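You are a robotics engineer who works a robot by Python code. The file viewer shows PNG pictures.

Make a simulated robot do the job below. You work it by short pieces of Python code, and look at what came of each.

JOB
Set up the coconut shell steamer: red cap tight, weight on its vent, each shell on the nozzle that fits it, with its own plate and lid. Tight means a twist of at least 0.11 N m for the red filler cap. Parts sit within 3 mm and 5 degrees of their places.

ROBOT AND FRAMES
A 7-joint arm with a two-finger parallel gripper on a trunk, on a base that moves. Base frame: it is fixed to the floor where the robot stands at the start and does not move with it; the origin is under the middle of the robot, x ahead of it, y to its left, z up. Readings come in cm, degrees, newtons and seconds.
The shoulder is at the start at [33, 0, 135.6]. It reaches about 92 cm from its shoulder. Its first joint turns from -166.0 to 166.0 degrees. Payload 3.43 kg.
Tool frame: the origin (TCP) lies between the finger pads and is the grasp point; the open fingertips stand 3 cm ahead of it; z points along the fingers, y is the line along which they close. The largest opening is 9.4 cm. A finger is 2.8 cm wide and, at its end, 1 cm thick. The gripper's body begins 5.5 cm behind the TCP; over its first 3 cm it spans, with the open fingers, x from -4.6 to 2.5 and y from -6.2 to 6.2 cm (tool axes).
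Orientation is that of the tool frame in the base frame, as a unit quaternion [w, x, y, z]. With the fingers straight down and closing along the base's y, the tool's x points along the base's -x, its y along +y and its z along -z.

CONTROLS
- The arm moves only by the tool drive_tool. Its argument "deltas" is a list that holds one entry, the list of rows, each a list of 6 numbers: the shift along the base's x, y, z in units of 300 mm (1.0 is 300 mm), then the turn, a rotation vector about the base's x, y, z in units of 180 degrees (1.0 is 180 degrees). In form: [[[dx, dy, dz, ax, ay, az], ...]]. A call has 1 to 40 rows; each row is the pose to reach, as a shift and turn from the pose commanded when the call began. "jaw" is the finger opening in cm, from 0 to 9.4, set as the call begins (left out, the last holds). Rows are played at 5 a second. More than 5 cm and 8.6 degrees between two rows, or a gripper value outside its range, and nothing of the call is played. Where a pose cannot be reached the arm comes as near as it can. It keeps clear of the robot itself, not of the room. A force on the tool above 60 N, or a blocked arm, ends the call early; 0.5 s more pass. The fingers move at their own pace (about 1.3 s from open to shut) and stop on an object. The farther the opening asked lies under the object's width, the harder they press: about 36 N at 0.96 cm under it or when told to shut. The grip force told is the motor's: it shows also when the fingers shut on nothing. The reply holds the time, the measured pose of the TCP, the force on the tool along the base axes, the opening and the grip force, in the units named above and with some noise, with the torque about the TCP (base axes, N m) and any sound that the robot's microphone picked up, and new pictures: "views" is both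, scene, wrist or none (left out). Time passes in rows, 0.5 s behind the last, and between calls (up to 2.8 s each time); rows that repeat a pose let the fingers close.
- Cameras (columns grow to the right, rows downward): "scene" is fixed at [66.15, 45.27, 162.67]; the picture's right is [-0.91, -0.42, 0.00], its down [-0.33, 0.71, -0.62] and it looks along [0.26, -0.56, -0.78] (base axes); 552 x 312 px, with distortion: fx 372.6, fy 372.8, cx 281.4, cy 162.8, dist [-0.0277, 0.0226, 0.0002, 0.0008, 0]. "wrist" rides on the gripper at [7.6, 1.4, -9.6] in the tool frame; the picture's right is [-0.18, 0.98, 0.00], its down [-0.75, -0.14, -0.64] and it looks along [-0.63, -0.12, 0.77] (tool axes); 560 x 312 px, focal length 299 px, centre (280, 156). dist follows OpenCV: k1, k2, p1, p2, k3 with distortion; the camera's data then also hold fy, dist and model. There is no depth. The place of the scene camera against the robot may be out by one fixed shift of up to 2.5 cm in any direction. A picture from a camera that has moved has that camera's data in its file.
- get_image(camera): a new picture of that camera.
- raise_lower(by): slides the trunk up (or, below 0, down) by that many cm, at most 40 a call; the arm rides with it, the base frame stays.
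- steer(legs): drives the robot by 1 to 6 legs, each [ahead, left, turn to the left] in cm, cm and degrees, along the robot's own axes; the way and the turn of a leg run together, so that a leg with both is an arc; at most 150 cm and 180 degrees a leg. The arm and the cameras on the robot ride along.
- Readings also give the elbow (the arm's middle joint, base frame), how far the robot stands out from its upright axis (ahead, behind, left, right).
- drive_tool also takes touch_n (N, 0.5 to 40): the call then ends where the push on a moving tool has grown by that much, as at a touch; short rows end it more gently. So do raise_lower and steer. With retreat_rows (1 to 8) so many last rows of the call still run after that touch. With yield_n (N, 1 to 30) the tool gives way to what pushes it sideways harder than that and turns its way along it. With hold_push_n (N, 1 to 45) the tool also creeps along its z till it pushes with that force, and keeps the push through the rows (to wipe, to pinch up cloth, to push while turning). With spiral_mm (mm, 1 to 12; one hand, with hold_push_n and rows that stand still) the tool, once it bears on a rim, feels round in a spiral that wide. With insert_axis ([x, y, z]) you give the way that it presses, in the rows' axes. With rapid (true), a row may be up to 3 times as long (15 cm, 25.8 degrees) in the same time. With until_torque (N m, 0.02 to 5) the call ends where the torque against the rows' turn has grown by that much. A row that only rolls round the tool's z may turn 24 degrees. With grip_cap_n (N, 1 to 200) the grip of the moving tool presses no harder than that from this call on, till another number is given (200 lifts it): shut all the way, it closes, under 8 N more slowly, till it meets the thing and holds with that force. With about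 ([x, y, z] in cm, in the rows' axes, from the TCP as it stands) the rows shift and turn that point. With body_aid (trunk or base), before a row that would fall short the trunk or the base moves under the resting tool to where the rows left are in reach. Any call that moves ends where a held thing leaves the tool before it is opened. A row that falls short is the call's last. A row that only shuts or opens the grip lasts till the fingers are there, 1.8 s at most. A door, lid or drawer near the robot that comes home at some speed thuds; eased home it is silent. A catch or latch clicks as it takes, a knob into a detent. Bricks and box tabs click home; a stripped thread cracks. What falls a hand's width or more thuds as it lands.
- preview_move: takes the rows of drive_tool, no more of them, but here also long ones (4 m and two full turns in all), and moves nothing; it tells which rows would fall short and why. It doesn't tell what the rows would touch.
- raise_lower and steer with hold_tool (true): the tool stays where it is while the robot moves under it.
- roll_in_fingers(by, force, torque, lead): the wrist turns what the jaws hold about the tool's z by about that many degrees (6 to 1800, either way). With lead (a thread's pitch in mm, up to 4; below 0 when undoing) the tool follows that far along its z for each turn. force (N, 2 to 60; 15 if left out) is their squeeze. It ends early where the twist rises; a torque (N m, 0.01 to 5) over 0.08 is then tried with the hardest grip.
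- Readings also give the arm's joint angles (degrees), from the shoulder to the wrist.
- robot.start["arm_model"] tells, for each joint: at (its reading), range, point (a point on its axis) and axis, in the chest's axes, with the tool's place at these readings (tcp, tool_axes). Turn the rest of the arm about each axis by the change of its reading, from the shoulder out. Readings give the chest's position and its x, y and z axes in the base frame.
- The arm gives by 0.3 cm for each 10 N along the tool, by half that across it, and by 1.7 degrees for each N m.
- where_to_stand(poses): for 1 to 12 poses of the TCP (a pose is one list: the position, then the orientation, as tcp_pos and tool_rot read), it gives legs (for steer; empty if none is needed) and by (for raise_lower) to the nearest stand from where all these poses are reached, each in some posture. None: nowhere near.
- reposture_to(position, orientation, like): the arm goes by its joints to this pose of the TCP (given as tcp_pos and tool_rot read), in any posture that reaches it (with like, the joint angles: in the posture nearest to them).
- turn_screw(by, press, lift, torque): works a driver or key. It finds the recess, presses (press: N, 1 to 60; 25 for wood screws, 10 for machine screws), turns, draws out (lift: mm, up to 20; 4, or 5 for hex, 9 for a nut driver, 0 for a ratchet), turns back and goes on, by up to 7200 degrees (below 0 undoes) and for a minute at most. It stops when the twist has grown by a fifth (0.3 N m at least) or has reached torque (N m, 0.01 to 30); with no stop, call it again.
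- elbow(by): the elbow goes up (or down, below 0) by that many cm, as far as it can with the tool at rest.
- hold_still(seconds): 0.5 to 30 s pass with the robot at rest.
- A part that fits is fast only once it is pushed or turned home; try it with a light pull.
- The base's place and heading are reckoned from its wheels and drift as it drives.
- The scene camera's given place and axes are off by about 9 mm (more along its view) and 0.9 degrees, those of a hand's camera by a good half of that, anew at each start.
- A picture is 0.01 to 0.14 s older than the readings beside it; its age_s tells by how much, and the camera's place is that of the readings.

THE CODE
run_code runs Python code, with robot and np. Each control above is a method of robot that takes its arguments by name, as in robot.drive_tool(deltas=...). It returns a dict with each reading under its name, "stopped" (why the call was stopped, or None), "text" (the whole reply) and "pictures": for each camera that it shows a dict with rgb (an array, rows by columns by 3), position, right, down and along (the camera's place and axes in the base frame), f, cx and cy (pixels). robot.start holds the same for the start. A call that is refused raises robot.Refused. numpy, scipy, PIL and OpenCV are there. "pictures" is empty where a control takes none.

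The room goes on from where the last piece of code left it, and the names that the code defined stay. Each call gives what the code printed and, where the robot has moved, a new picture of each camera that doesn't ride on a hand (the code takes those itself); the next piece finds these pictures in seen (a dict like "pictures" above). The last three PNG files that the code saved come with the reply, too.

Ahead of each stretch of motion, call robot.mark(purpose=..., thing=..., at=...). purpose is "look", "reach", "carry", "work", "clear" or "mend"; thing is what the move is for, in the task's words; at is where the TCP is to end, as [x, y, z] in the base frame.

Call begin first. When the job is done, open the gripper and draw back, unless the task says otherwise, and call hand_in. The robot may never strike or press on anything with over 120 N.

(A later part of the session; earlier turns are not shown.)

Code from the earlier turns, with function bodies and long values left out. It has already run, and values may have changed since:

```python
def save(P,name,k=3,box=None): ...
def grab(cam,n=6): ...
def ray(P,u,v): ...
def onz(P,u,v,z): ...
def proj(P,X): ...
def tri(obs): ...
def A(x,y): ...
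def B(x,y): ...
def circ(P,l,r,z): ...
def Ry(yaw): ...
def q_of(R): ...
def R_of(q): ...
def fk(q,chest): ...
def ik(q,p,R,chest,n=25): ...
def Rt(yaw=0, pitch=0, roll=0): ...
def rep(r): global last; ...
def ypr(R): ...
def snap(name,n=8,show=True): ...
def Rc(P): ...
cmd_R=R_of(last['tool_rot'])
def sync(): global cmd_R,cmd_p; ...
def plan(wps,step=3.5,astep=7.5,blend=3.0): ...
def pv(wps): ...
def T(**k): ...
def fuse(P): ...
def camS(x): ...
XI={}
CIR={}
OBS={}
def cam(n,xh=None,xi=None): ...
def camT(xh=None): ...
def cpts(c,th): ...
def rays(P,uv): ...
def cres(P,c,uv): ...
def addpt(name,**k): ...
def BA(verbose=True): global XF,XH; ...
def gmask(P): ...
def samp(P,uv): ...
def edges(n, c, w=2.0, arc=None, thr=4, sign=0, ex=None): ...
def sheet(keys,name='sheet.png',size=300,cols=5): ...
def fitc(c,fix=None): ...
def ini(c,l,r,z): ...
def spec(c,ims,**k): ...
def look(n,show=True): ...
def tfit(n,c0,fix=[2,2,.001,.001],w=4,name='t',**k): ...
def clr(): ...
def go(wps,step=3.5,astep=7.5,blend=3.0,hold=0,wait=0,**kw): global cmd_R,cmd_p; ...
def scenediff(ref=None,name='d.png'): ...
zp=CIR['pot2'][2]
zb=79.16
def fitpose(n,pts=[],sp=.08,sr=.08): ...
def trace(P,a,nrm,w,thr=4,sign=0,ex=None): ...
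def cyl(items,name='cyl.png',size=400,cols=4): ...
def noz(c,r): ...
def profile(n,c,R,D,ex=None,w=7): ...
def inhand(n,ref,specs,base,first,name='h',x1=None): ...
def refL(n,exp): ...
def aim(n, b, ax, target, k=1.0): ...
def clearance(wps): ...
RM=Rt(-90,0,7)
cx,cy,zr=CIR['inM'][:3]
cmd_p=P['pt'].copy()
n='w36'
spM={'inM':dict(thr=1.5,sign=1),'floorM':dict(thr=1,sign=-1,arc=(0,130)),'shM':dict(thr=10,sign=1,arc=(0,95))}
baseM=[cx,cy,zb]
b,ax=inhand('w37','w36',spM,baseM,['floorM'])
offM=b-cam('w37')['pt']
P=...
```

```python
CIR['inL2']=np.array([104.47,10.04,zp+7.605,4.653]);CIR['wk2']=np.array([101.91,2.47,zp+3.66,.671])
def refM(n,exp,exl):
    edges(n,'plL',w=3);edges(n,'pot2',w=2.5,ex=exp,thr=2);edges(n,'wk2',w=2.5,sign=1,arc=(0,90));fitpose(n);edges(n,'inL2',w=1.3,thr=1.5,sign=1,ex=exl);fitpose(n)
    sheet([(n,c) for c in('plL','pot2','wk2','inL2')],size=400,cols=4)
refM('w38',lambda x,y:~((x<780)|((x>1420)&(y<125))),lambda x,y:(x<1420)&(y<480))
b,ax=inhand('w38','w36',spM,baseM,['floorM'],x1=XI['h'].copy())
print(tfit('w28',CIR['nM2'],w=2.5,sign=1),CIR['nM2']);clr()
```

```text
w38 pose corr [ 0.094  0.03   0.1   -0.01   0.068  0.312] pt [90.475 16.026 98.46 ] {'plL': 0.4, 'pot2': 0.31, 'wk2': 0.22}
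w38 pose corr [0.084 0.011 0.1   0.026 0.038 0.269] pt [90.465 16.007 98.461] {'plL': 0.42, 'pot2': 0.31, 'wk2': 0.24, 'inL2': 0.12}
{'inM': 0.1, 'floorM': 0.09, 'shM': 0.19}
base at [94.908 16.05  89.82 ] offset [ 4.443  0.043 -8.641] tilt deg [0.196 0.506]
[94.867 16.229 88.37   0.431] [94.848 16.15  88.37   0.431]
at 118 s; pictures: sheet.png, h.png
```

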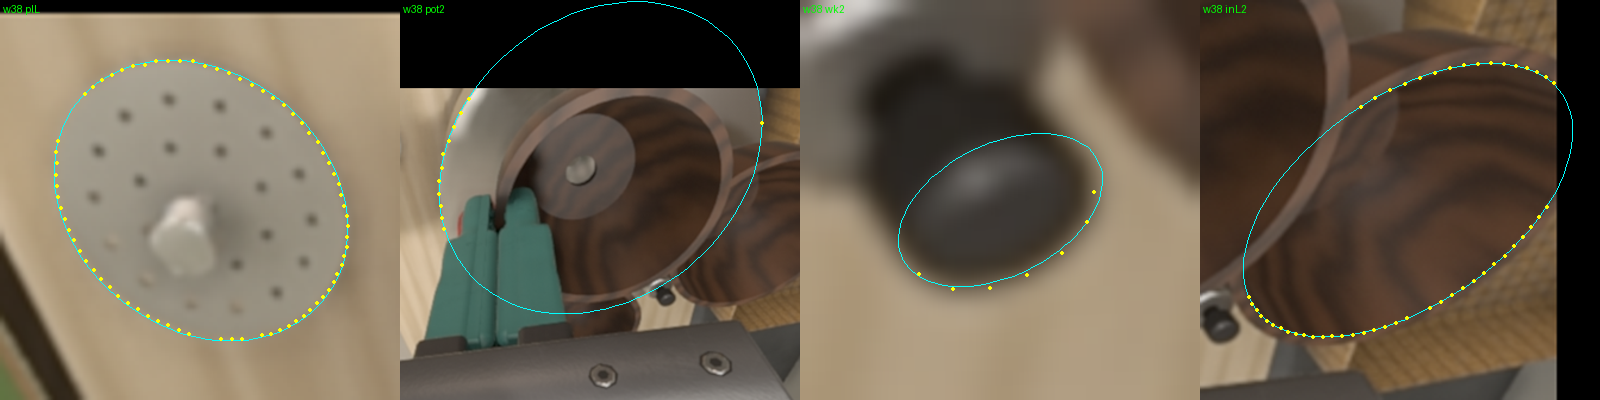

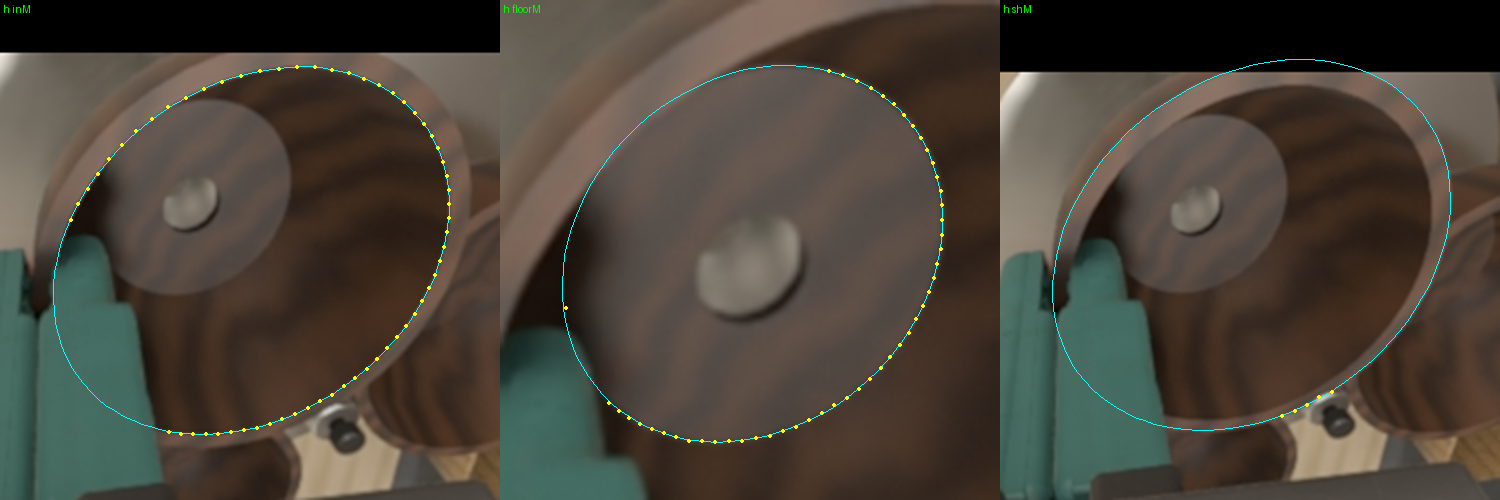

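```python
p,R=aim('w38',b,ax,[94.85,16.18,88.9])
go([(p,R),(p+[0,0,-3.05],R)],step=.27,blend=.3,touch_n=4,hold=1);P=look('w39')
refM('w39',lambda x,y:~((x<780)|((x>1420)&(y<160))),lambda x,y:(x<1440)&(y<520))
b,ax=inhand('w39','w36',spM,baseM,['floorM'],x1=XI['h'].copy())
```

```text
t 121.7 tcp [90.37, 16.21, 94.89] ypr [-90.3  -0.3   7.1] F [0.0, -0.6, 0.1] M [0.03, 0.08, 0.01] gap 0.51 36.0 stop stopped in row 16: the force on the tool changed by as much as was asked; the commanded pose now lies on the row's line, as far along as the tool got
  q [-94.5, 71.2, 103.8, 96.3, -68.2, -72.1, 83.8] elb [56.18, 22.65, 122.52] chest [55.38, -12.87, 135.59]
  >> joints allow a turn about the tool's z of: [90.0, -300.0]
  >> stopped in row 16: the force on the tool changed by as much as was asked; the commanded pose now lies on the row's line, as far along as the tool got
  (synced)
w39 fused [90.432 16.178 94.849] [-90.2   -0.42   7.08] cmd [90.37 16.21 94.89]
w39 pose corr [-0.037 -0.022  0.004 -0.132  0.038  0.049] pt [90.394 16.156 94.854] {'plL': 0.35, 'pot2': 0.05}
w39 pose corr [-0.04  -0.053 -0.015  0.036  0.044  0.156] pt [90.392 16.125 94.834] {'plL': 0.37, 'pot2': 0.08, 'inL2': 0.15}
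{'inM': 0.1, 'floorM': 0.1, 'shM': 0.2}
base at [94.843 16.246 86.21 ] offset [ 4.451  0.122 -8.624] tilt deg [ 0.137 -0.03 ]
at 122 s; pictures: scene, w39.png, sheet.png, h.png
```

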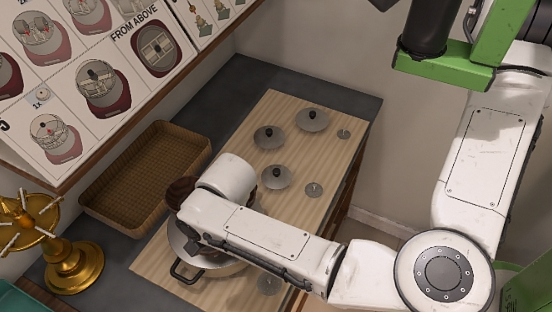

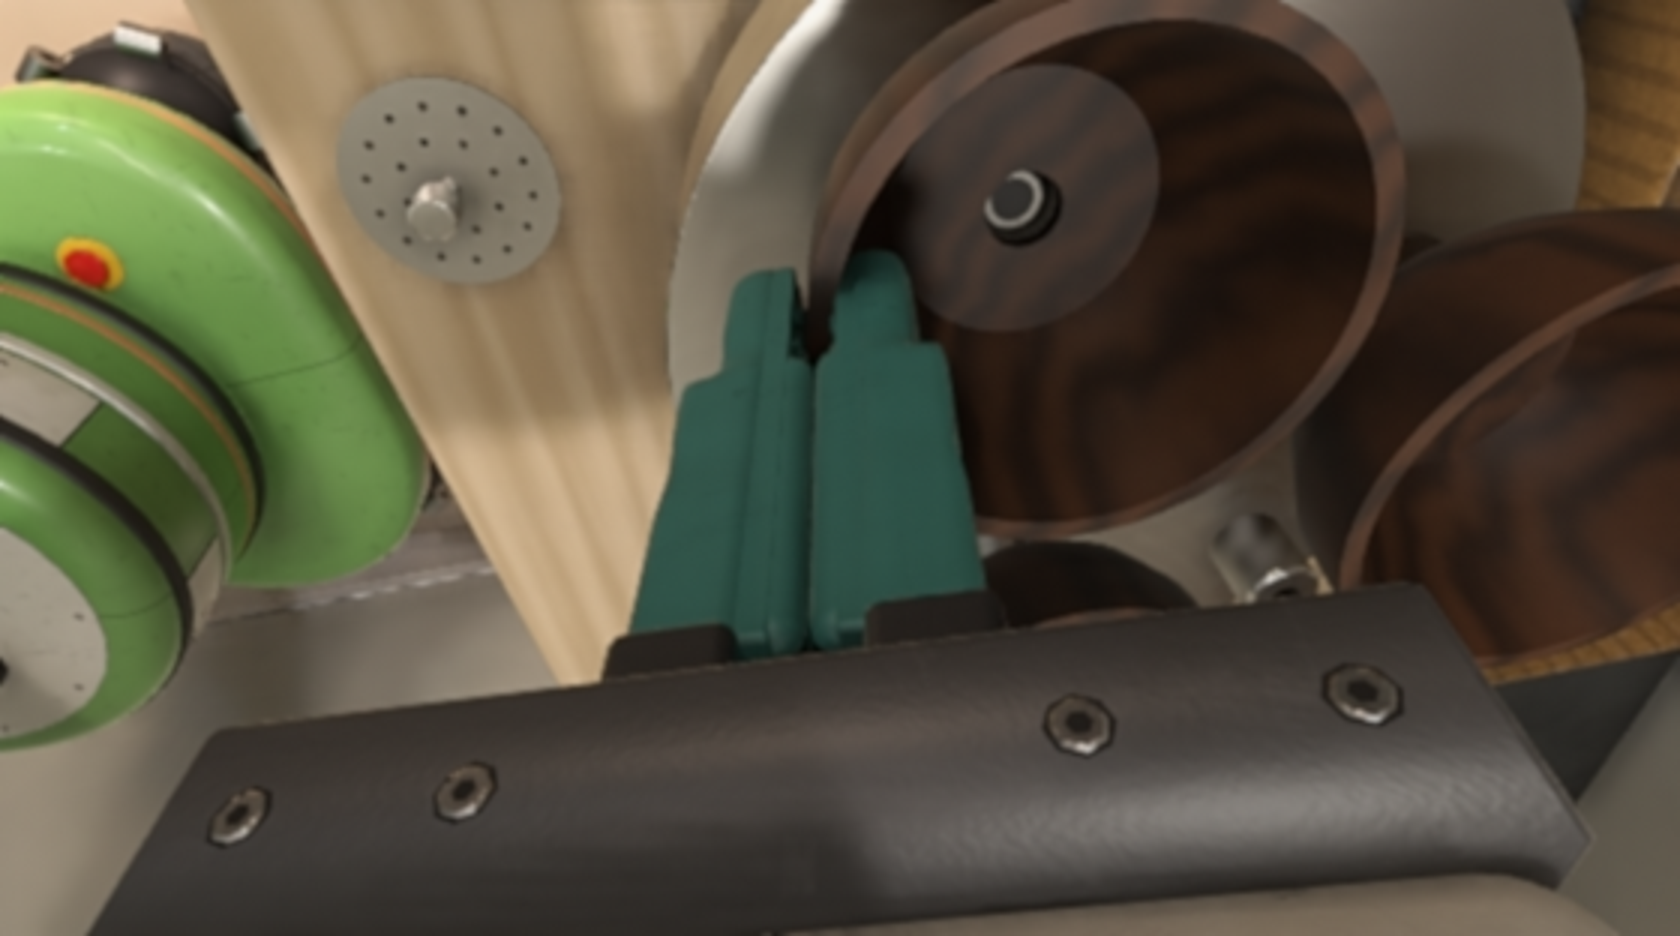

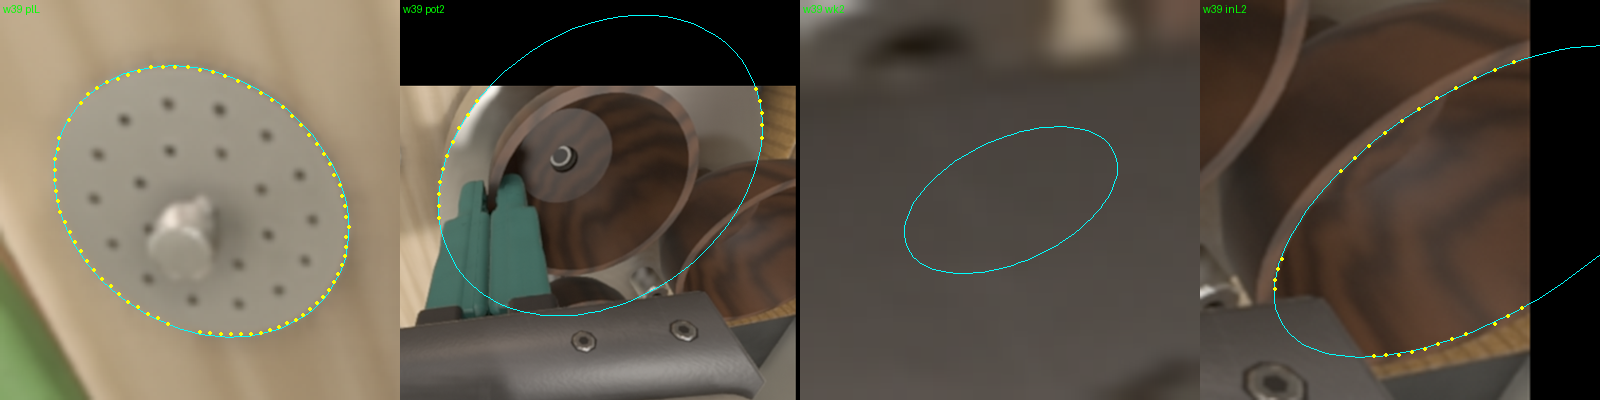

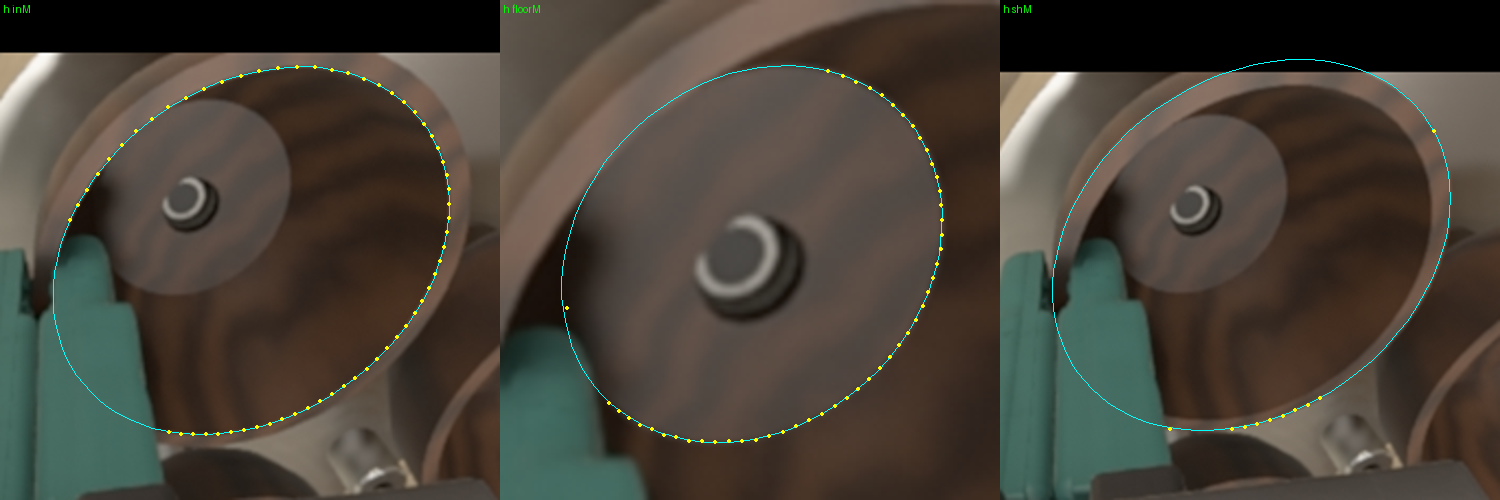

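```python
seatM=b.copy();cmd_p=cam('w39')['pt'].copy()
robot.mark(purpose='reach',thing='large plate',at=[80.8,16.13,83.2])
W=[((89.9,16.13,98.8),None),((81.5,16.13,97),Rt(-35,9,3)),((80.8,16.13,87.2),Rt(0,15))];pv(W)
go(W,jaw=2.6,wait=3,blend=2,astep=8.2,hold=1);P=look('w40')
print(tfit('w40',CIR['plL'],w=4),CIR['plL'],len(OBS.get(('w40','t'),[])));clr()
```

```text
every row is in reach
t 126.3 tcp [80.83, 15.95, 87.21] ypr [-0.  14.9 -0.2] F [0.5, 0.0, -0.3] M [-0.03, 0.02, -0.03] gap 2.61 0.2 stop None
  q [-123.2, 51.5, 107.2, 103.7, -52.0, -71.0, 12.6] elb [42.94, 13.03, 111.53] chest [55.36, -12.88, 135.62]
  >> joints allow a turn about the tool's z of: [190.0, -230.0]
w40 fused [80.823 16.024 87.156] [-0.06 14.93 -0.22] cmd [80.8  16.13 87.2 ]
[81.447 16.183 79.378  2.915] [81.386 16.133 79.379  2.928] 72
at 126 s; pictures: scene, w40.png
```

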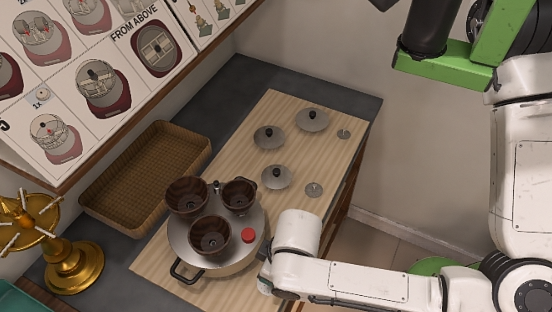

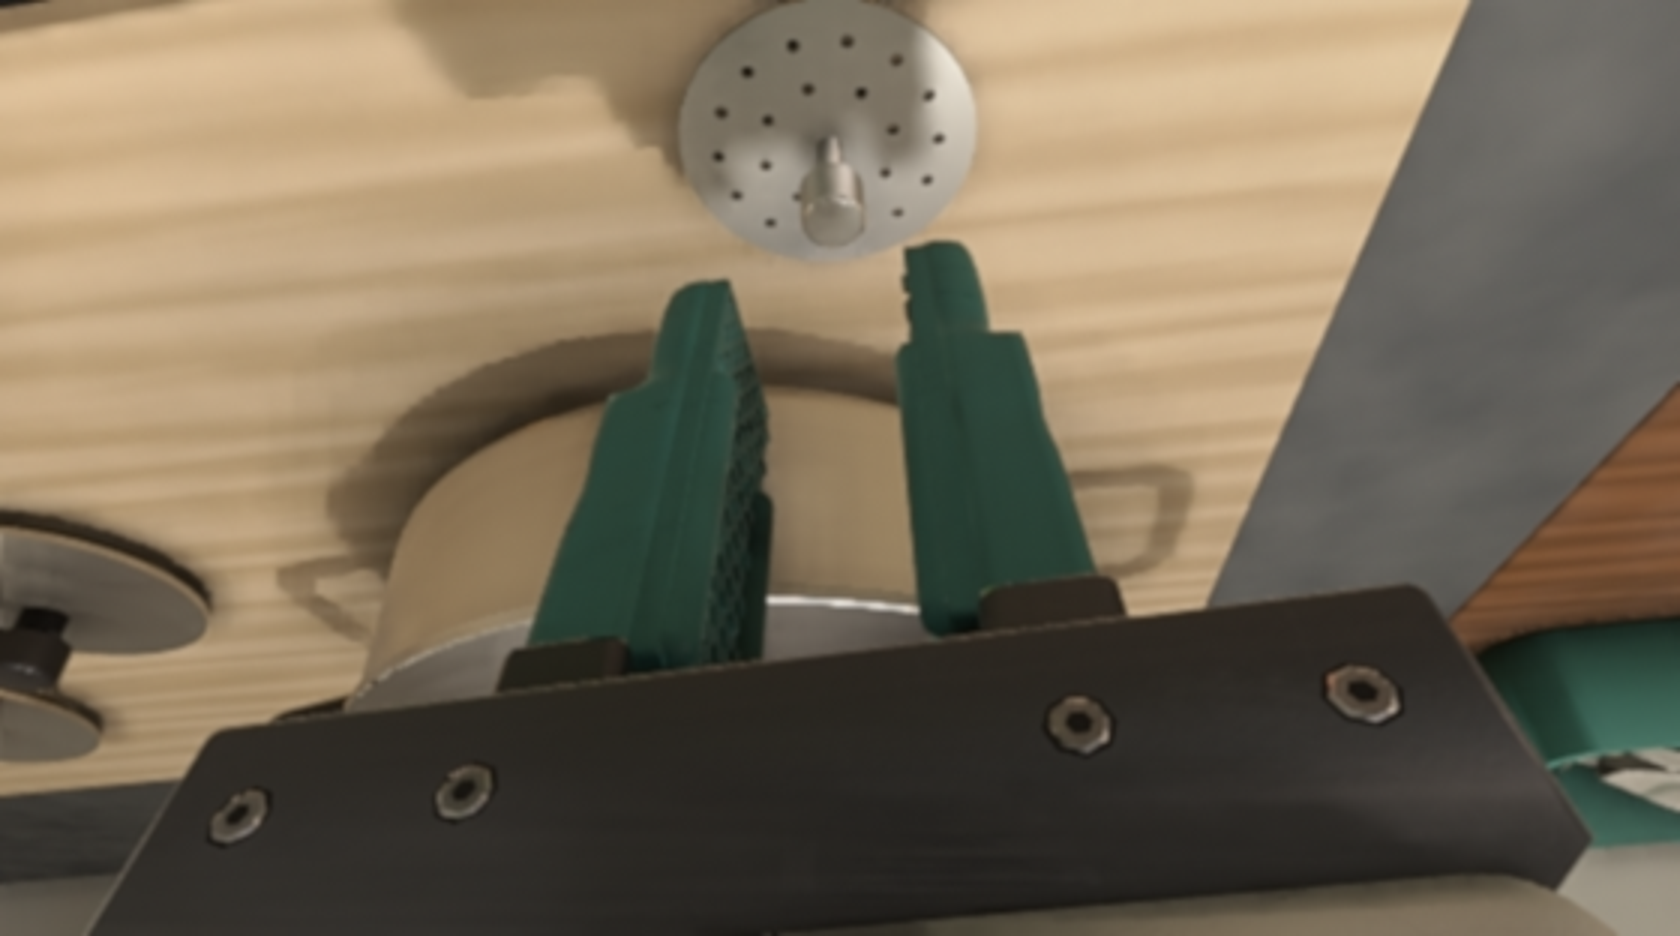

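```python
edges('w40','plL',w=3,arc=(12,115));fitpose('w40');cmd_p=cam('w40')['pt'].copy()
go([((80.78,16.13,83.25),None)],step=2)
go([(cmd_p,None)],jaw=0,grip_cap_n=20,hold=1);P=look('w41')
c=tfit('w41',CIR['plL'],w=4,arc=(12,115));offP=np.r_[c[:2],zb]-cam('w41')['pt'];print(c,offP);clr()
```

```text
w40 pose corr [-0.09  -0.04   0.058 -0.009  0.009 -0.   ] pt [80.733 15.984 87.213] {'plL': 0.12}
t 127.5 tcp [80.91, 16.24, 83.33] ypr [-0.1 14.9 -0.2] F [0.2, 0.5, 0.2] M [0.01, 0.0, -0.02] gap 2.61 0.1 stop None
  q [-122.9, 49.1, 109.3, 97.7, -50.4, -66.4, 15.5] elb [43.57, 11.87, 110.27] chest [55.37, -12.88, 135.62]
  >> joints allow a turn about the tool's z of: [190.0, -220.0]
t 129.1 tcp [80.87, 16.24, 83.38] ypr [-0.  14.9 -0.2] F [0.4, -0.8, 1.6] M [0.02, -0.04, -0.02] gap 1.07 18.5 stop None
  q [-123.0, 49.1, 109.3, 97.7, -50.5, -66.5, 15.5] elb [43.35, 11.98, 110.52] chest [55.36, -12.88, 135.62]
  >> mean force: [-0.13, 0.04, 0.49]
  >> joints allow a turn about the tool's z of: [190.0, -220.0]
w41 fused [80.836 16.208 83.239] [-0.1  14.91 -0.27] cmd [80.78 16.13 83.25]
[81.441 16.172 79.379  2.927] [ 0.605 -0.037 -4.079]
at 129 s; pictures: scene, w41.png
```

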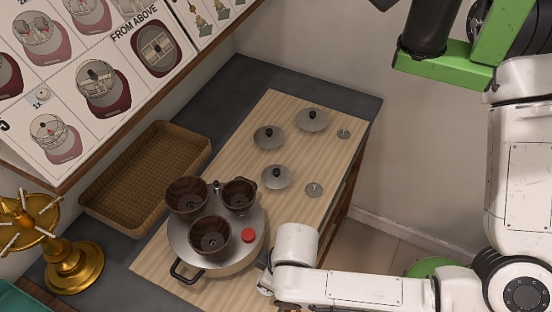

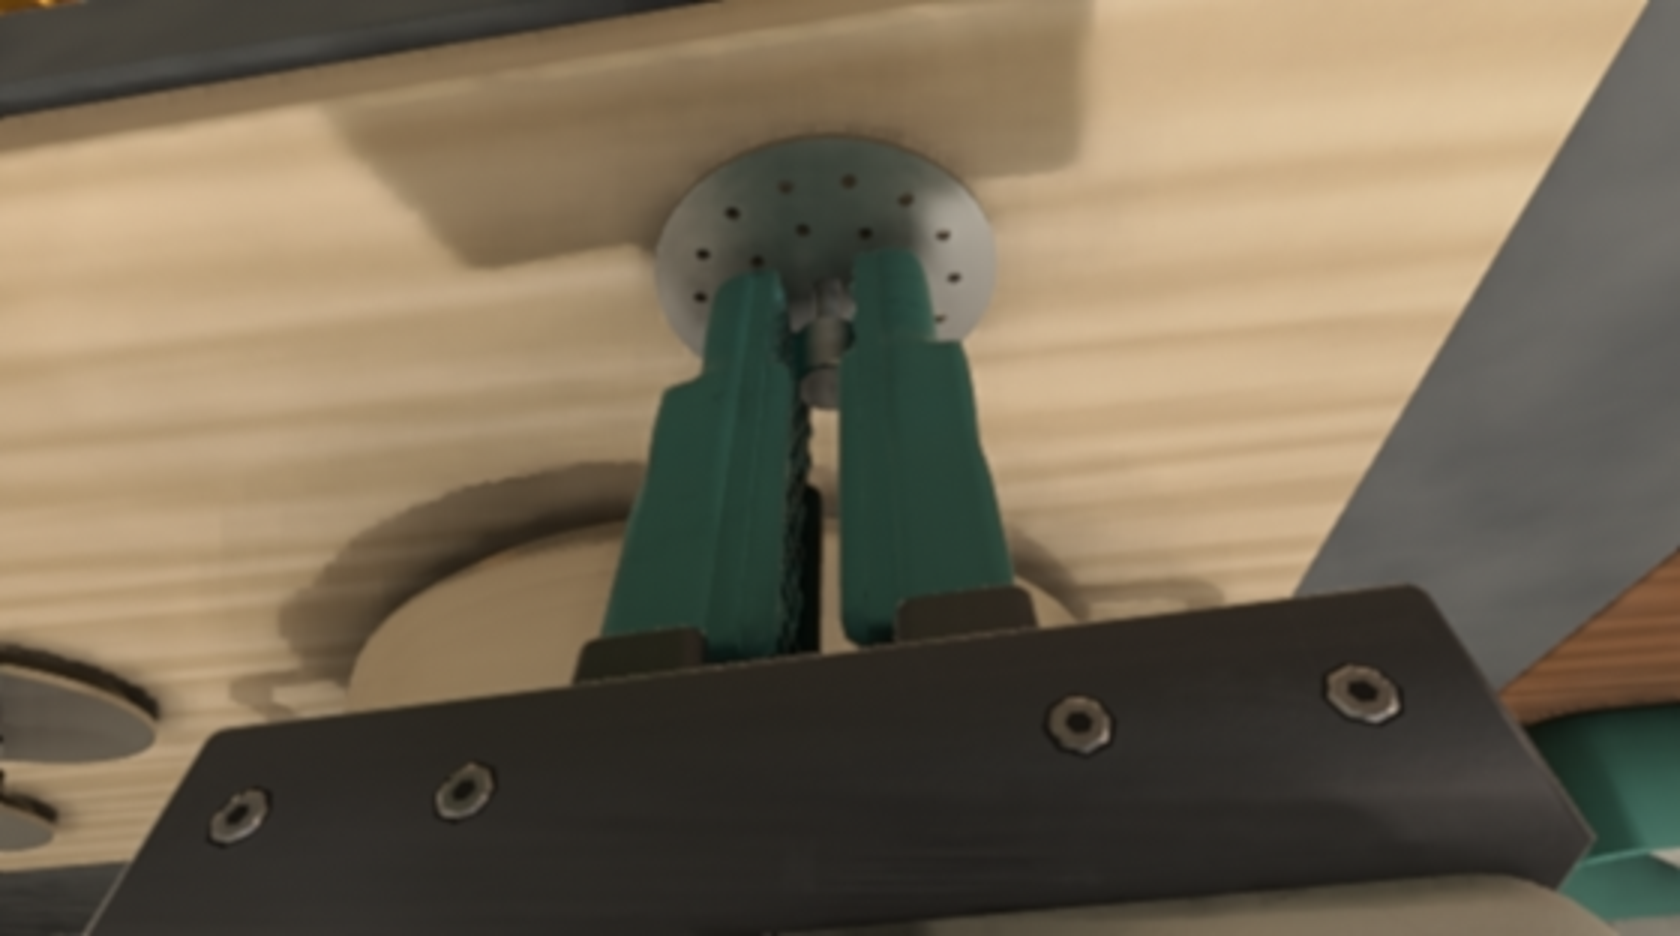

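```python
robot.mark(purpose='carry',thing='large plate',at=[103.87,10.08,93.2])
W=[((81.5,15.5,99.8),None),((104.47-offP[0],10.04-offP[1],99.6),None)]
clearance([(w[0],cmd_R) for w in W])
go(W,blend=3.5,hold=1);P=look('w42')
CIR['shL2']=np.r_[CIR['inL2'][:3],5.06]
def refshell(n,k,exi=None,exo=None):
    edges(n,'sh'+k+'2',w=4,arc=(0,95),sign=2,thr=2,ex=exo);fitpose(n,sp=.15)
    for w in(2,1.3): edges(n,'in'+k+'2',w=w,thr=1.5,sign=1,ex=exi);edges(n,'sh'+k+'2',w=w,arc=(0,95),sign=2,thr=2,ex=exo);fitpose(n,sp=.15)
    sheet([(n,'sh'+k+'2'),(n,'in'+k+'2')],size=600,cols=2)
refshell('w42','L',lambda x,y:(x>640)&(x<1010)&(y>120),lambda x,y:(x>640)&(x<1010)&(y>120))
```

```text
(81.5, 15.5, 99.8) [-119.   59.   95.  116.  -61.  -84.    4.] elbow [ 43.  17. 116.] xmax [ 81.2  18.8 119.8] to plane 16.7
(np.float64(103.86450129689113), np.float64(10.076790850683249), 99.6) [-77.  59.  81.  89. -57. -83.  -8.] elbow [ 66.  18. 117.] xmax [104.3  19.4 119.8] to plane -0.3
t 132.3 tcp [103.96, 9.97, 99.67] ypr [-0.  14.9 -0.2] F [0.5, 0.0, -0.5] M [-0.01, 0.0, 0.03] gap 1.07 18.4 stop None
  q [-76.4, 59.2, 80.1, 89.0, -57.0, -83.3, -7.6] elb [66.48, 17.65, 117.46] chest [55.38, -12.88, 135.61]
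  >> joints allow a turn about the tool's z of: [190.0, -190.0]
w42 fused [104.015   9.972  99.712] [-0.07 14.89 -0.24] cmd [103.865  10.077  99.6  ]
w42 pose corr [-0.046  0.161  0.031  0.006  0.006  0.   ] pt [103.969  10.133  99.743] {'shL2': 0.32}
w42 pose corr [-0.003  0.168  0.035  0.012  0.013  0.   ] pt [104.012  10.14   99.747] {'shL2': 0.24, 'inL2': 0.19}
w42 pose corr [-0.002  0.169  0.034  0.011  0.002  0.   ] pt [104.013  10.141  99.746] {'shL2': 0.25, 'inL2': 0.22}
at 132 s; pictures: scene, w42.png, sheet.png
```

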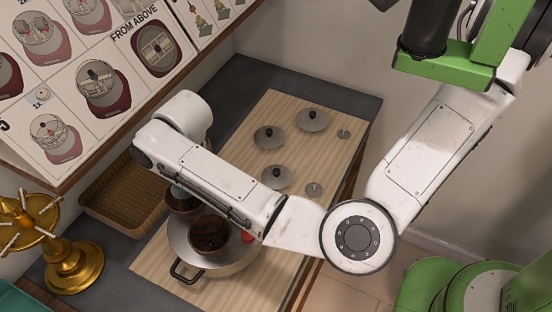

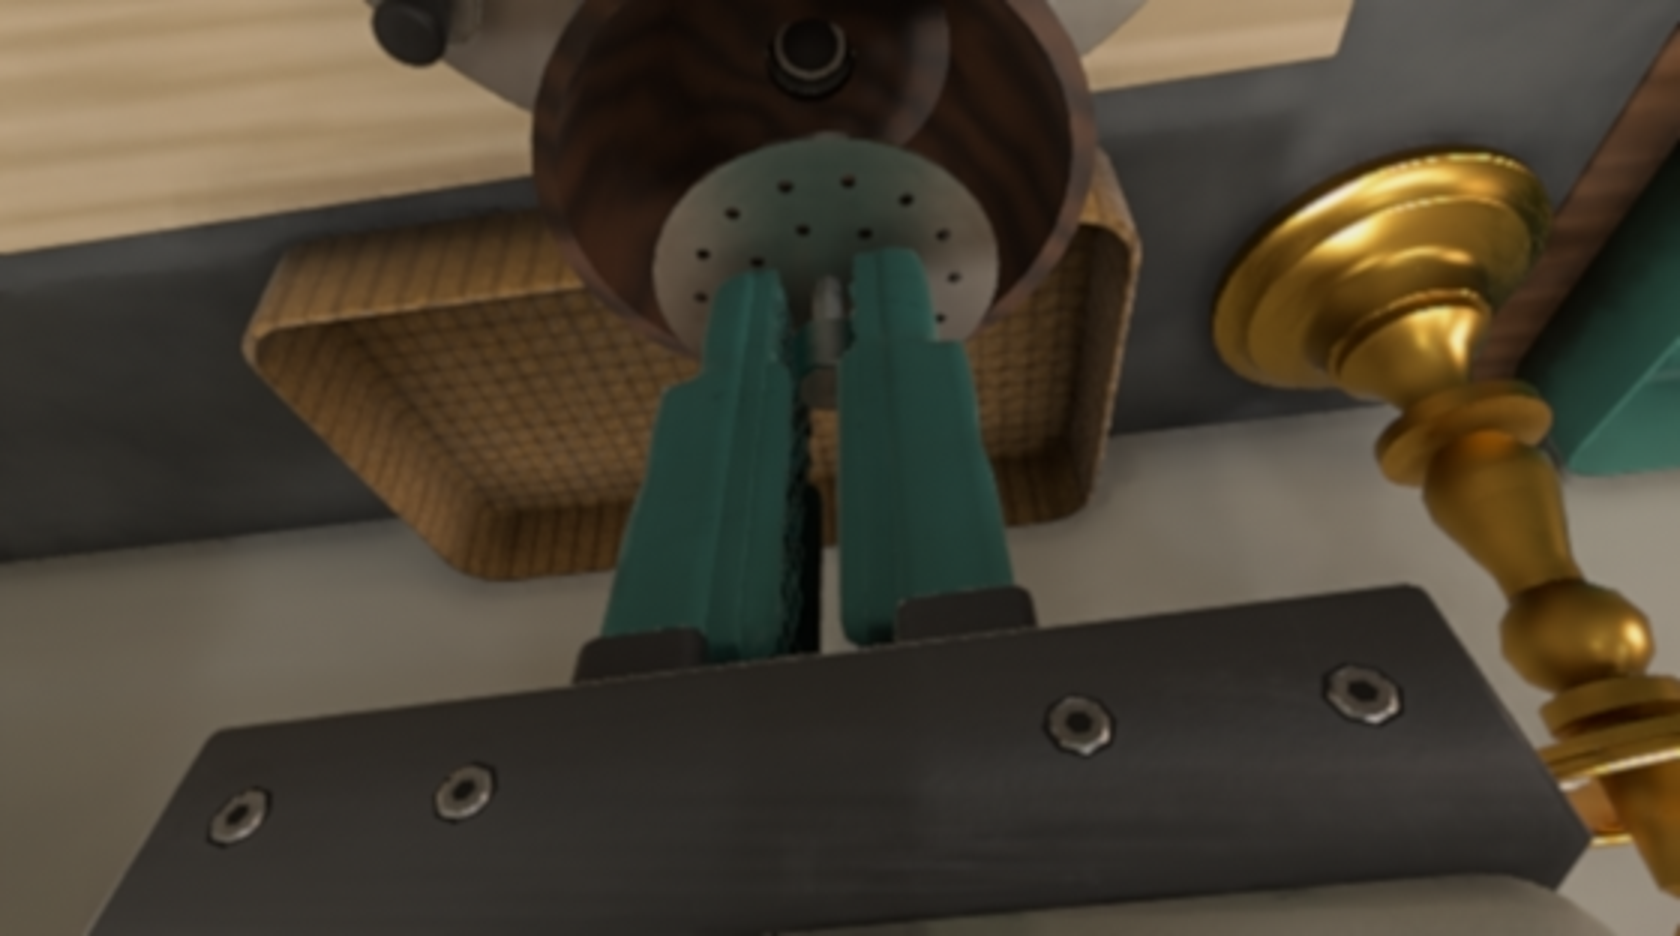

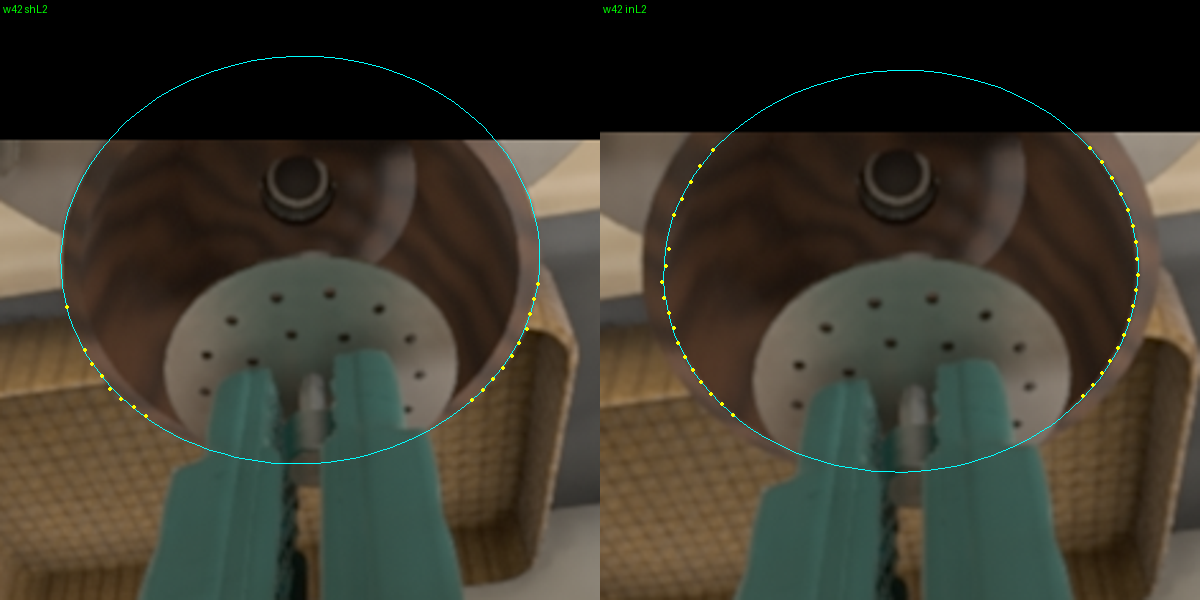

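```python
def setdown(p,fast=1.0,over=.3,touch=3,step=.2):
    # quick to just above p, then slow to the touch, in one call
    global cmd_p
    p=np.array(p,float);d=p+[0,0,fast]-cmd_p;n=max(1,int(np.ceil(np.linalg.norm(d)/.5)))
    rows=[list(np.r_[d[:2]*min(1,2*(i+1)/n),d[2]*(i+1)/n]/30)+[0,0,0] for i in range(n)]
    m=int(np.ceil((fast+over)/step));rows+=[list((d-[0,0,(fast+over)*(i+1)/m])/30)+[0,0,0] for i in range(m)]
    r=rep(robot.drive_tool(deltas=[[[float(x) for x in r] for r in rows]],touch_n=touch))
    cmd_p=np.r_[p[:2],r['tcp_pos'][2] if r['stopped'] else p[2]-over]
cmd_p=cam('w42')['pt'].copy()
setdown(np.r_[CIR['inL2'][:2],zp+2.97]-offP);P=look('w43')
refshell('w43','L')
```

```text
t 136.7 tcp [103.78, 10.02, 93.14] ypr [-0.  14.9 -0.2] F [-0.4, 0.8, -0.7] M [-0.04, 0.0, -0.02] gap 1.07 18.4 stop stopped in row 19: the force on the tool changed by as much as was asked; the commanded pose now lies on the row's line, as far along as the tool got
  q [-76.8, 54.6, 83.6, 83.6, -53.3, -76.6, -4.3] elb [66.13, 16.18, 114.34] chest [55.51, -12.69, 135.45]
  >> joints allow a turn about the tool's z of: [190.0, -190.0]
  >> stopped in row 19: the force on the tool changed by as much as was asked; the commanded pose now lies on the row's line, as far along as the tool got
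w43 fused [103.919  10.117  93.056] [-0.06 14.87 -0.26] cmd [103.865  10.077  93.14 ]
w43 pose corr [-0.088  0.137 -0.032  0.029 -0.009  0.   ] pt [103.831  10.254  93.025] {'shL2': 0.36}
w43 pose corr [ 0.005  0.125 -0.028  0.034 -0.01   0.   ] pt [103.924  10.242  93.028] {'shL2': 0.28, 'inL2': 0.35}
w43 pose corr [ 0.027  0.124 -0.031  0.007  0.069  0.   ] pt [103.946  10.241  93.026] {'shL2': 0.3, 'inL2': 0.18}
at 137 s; pictures: scene, w43.png, sheet.png
```

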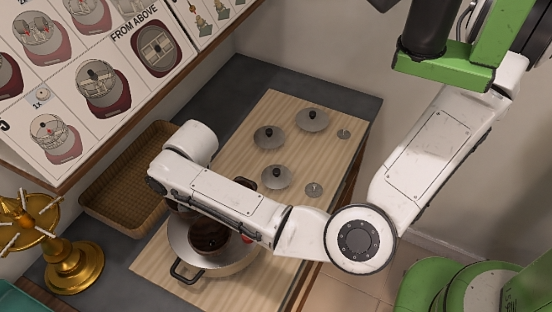

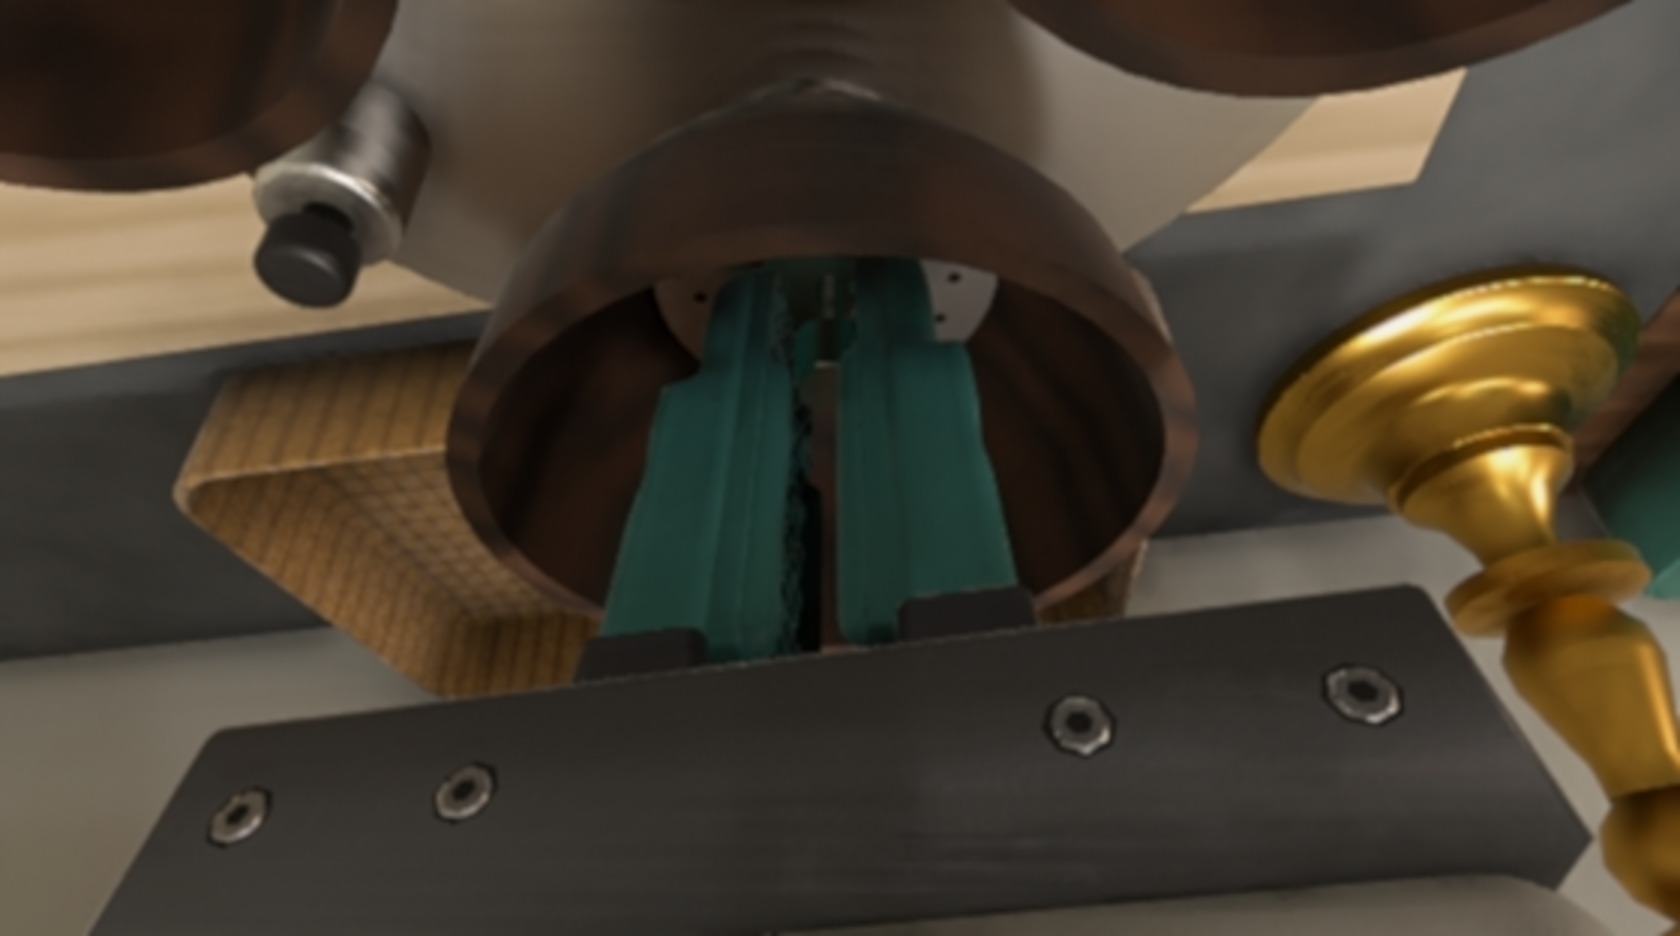

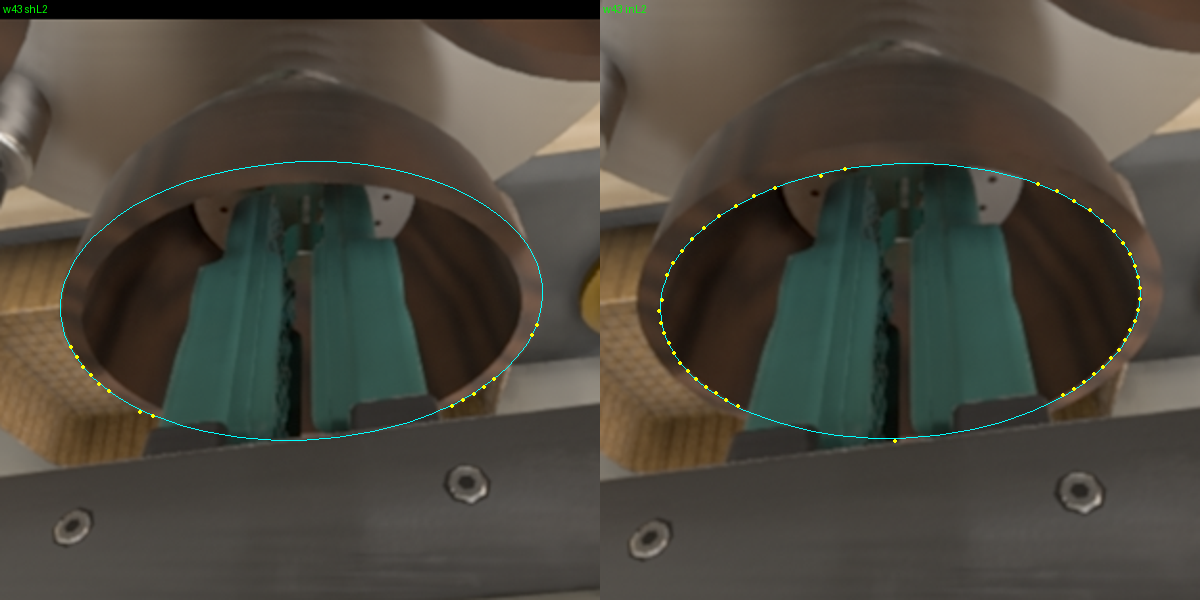

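```python
go([(cmd_p+[-.06,-.13,0.02],None)])
cmd_p=np.array([103.88,10.1,93.05])
robot.mark(purpose='clear',thing='large plate',at=[103,10.1,99.3])
go([((103.0,10.1,99.3),None)],jaw=2.3,wait=3,step=2.5);P=look('w44')
refshell('w44','L')
print(tfit('w44',np.r_[CIR['inL2'][:2],89.15,2.91],w=3,arc=(12,115),sign=-1),CIR['inL2']);sheet([('w44','t')],'a.png',size=500,cols=1);clr()
```

```text
t 137.2 tcp [103.73, 9.88, 93.17] ypr [-0.1 14.9 -0.2] F [0.5, 0.7, -0.3] M [0.0, 0.01, 0.0] gap 1.07 18.4 stop None
  q [-77.0, 54.6, 83.7, 84.0, -53.1, -76.8, -4.5] elb [65.89, 15.96, 114.15] chest [55.5, -12.7, 135.46]
  >> joints allow a turn about the tool's z of: [190.0, -190.0]
t 139.5 tcp [102.91, 10.09, 99.22] ypr [-0.  14.9 -0.2] F [0.5, 0.3, 0.5] M [-0.02, -0.01, 0.01] gap 2.3 0.1 stop None
  q [-78.3, 58.0, 80.6, 90.9, -56.1, -83.7, -7.3] elb [65.57, 17.74, 116.45] chest [55.51, -12.7, 135.46]
  >> joints allow a turn about the tool's z of: [190.0, -190.0]
w44 fused [102.946  10.085  99.219] [-0.08 14.9  -0.27] cmd [103.   10.1  99.3]
w44 pose corr [ 0.073  0.083 -0.082 -0.008 -0.014  0.001] pt [103.019  10.168  99.137] {'shL2': 0.38}
w44 pose corr [ 0.032  0.1   -0.038 -0.031 -0.009  0.001] pt [102.977  10.184  99.181] {'shL2': 0.49, 'inL2': 0.14}
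w44 pose corr [ 0.029  0.1   -0.036 -0.044 -0.016  0.001] pt [102.975  10.185  99.183] {'shL2': 0.48, 'inL2': 0.13}
[104.512  10.079  89.15    2.919] [104.47   10.04   93.75    4.653]
at 140 s; pictures: scene, w44.png, sheet.png, a.png
```

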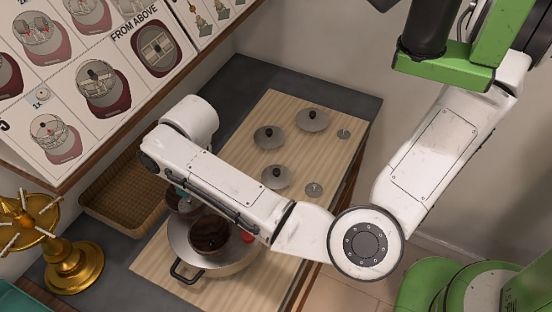

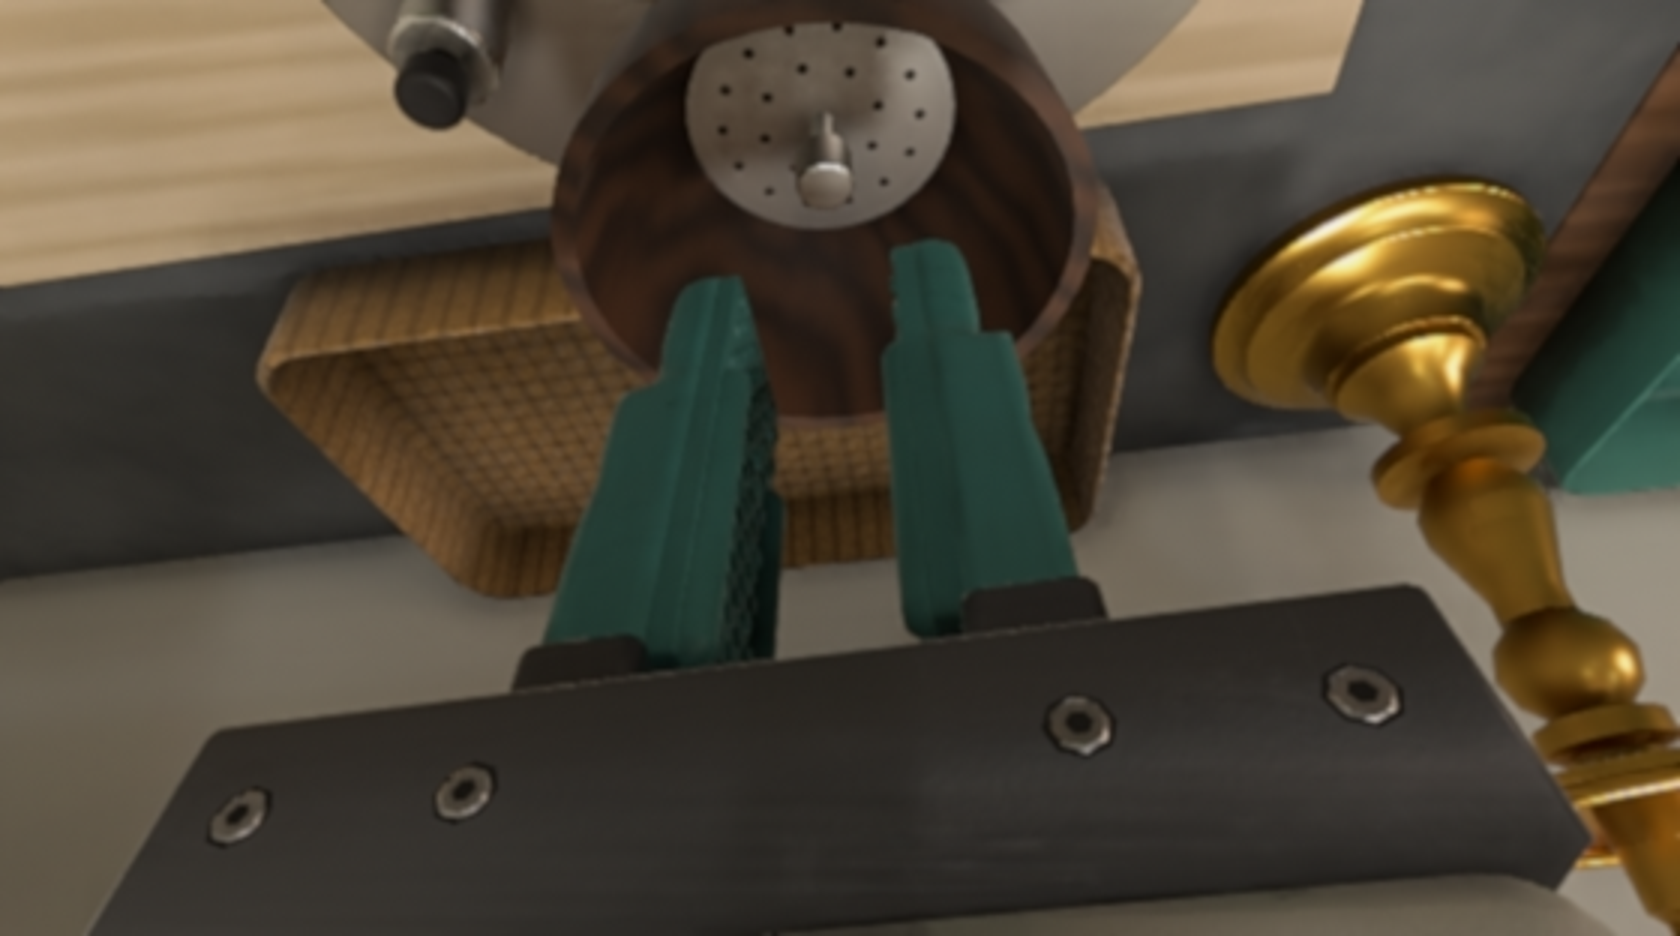

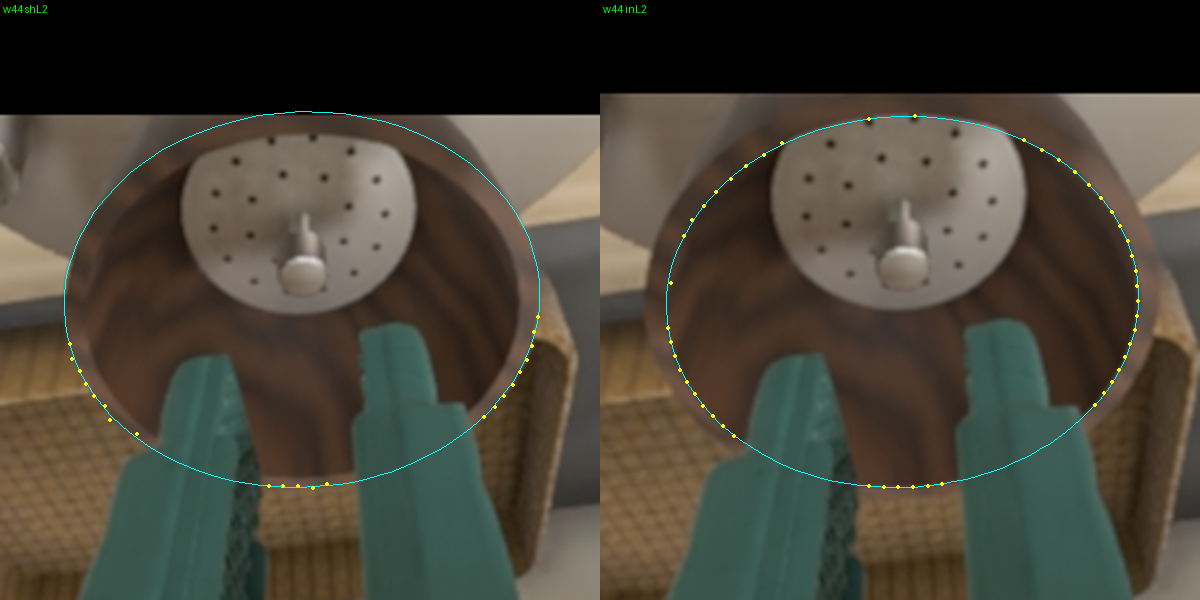

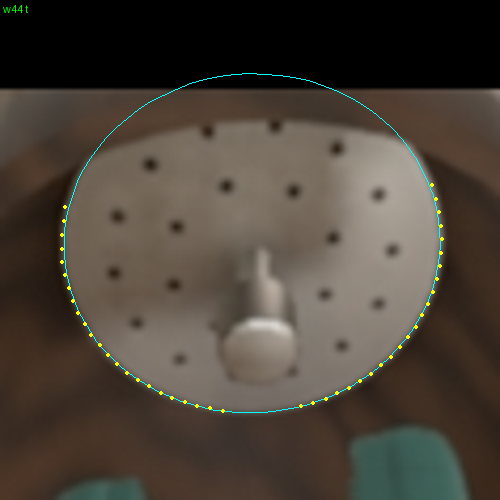

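```python
robot.mark(purpose='reach',thing='middle plate',at=[81.29,-12.12,83.3])
W=[((84,-7,98),Rt(0,3)),((81.29,-12.12,87.2),Rt(0,0))];pv(W)
go(W,blend=6,hold=1);P=look('w45')
print(tfit('w45',CIR['plM'],w=4,arc=(15,120)),CIR['plM'],len(OBS.get(('w45','t'),[])));clr()
```

```text
every row is in reach
t 142.5 tcp [80.96, -12.16, 87.37] ypr [-0.2  0.1 -0.1] F [-0.8, 0.0, 0.3] M [-0.02, 0.0, -0.01] gap 2.3 0.0 stop None
  q [-88.5, 47.4, 118.4, 121.1, -40.4, -92.8, -42.2] elb [59.43, 12.96, 108.98] chest [55.5, -12.7, 135.41]
  >> joints allow a turn about the tool's z of: [270.0, -170.0]
w45 fused [ 80.998 -12.149  87.293] [-0.27  0.09 -0.12] cmd [ 81.29 -12.12  87.2 ]
[ 81.338 -12.144  79.347   2.52 ] [ 81.289 -12.124  79.347   2.52 ] 25
at 142 s; pictures: scene, w45.png
```

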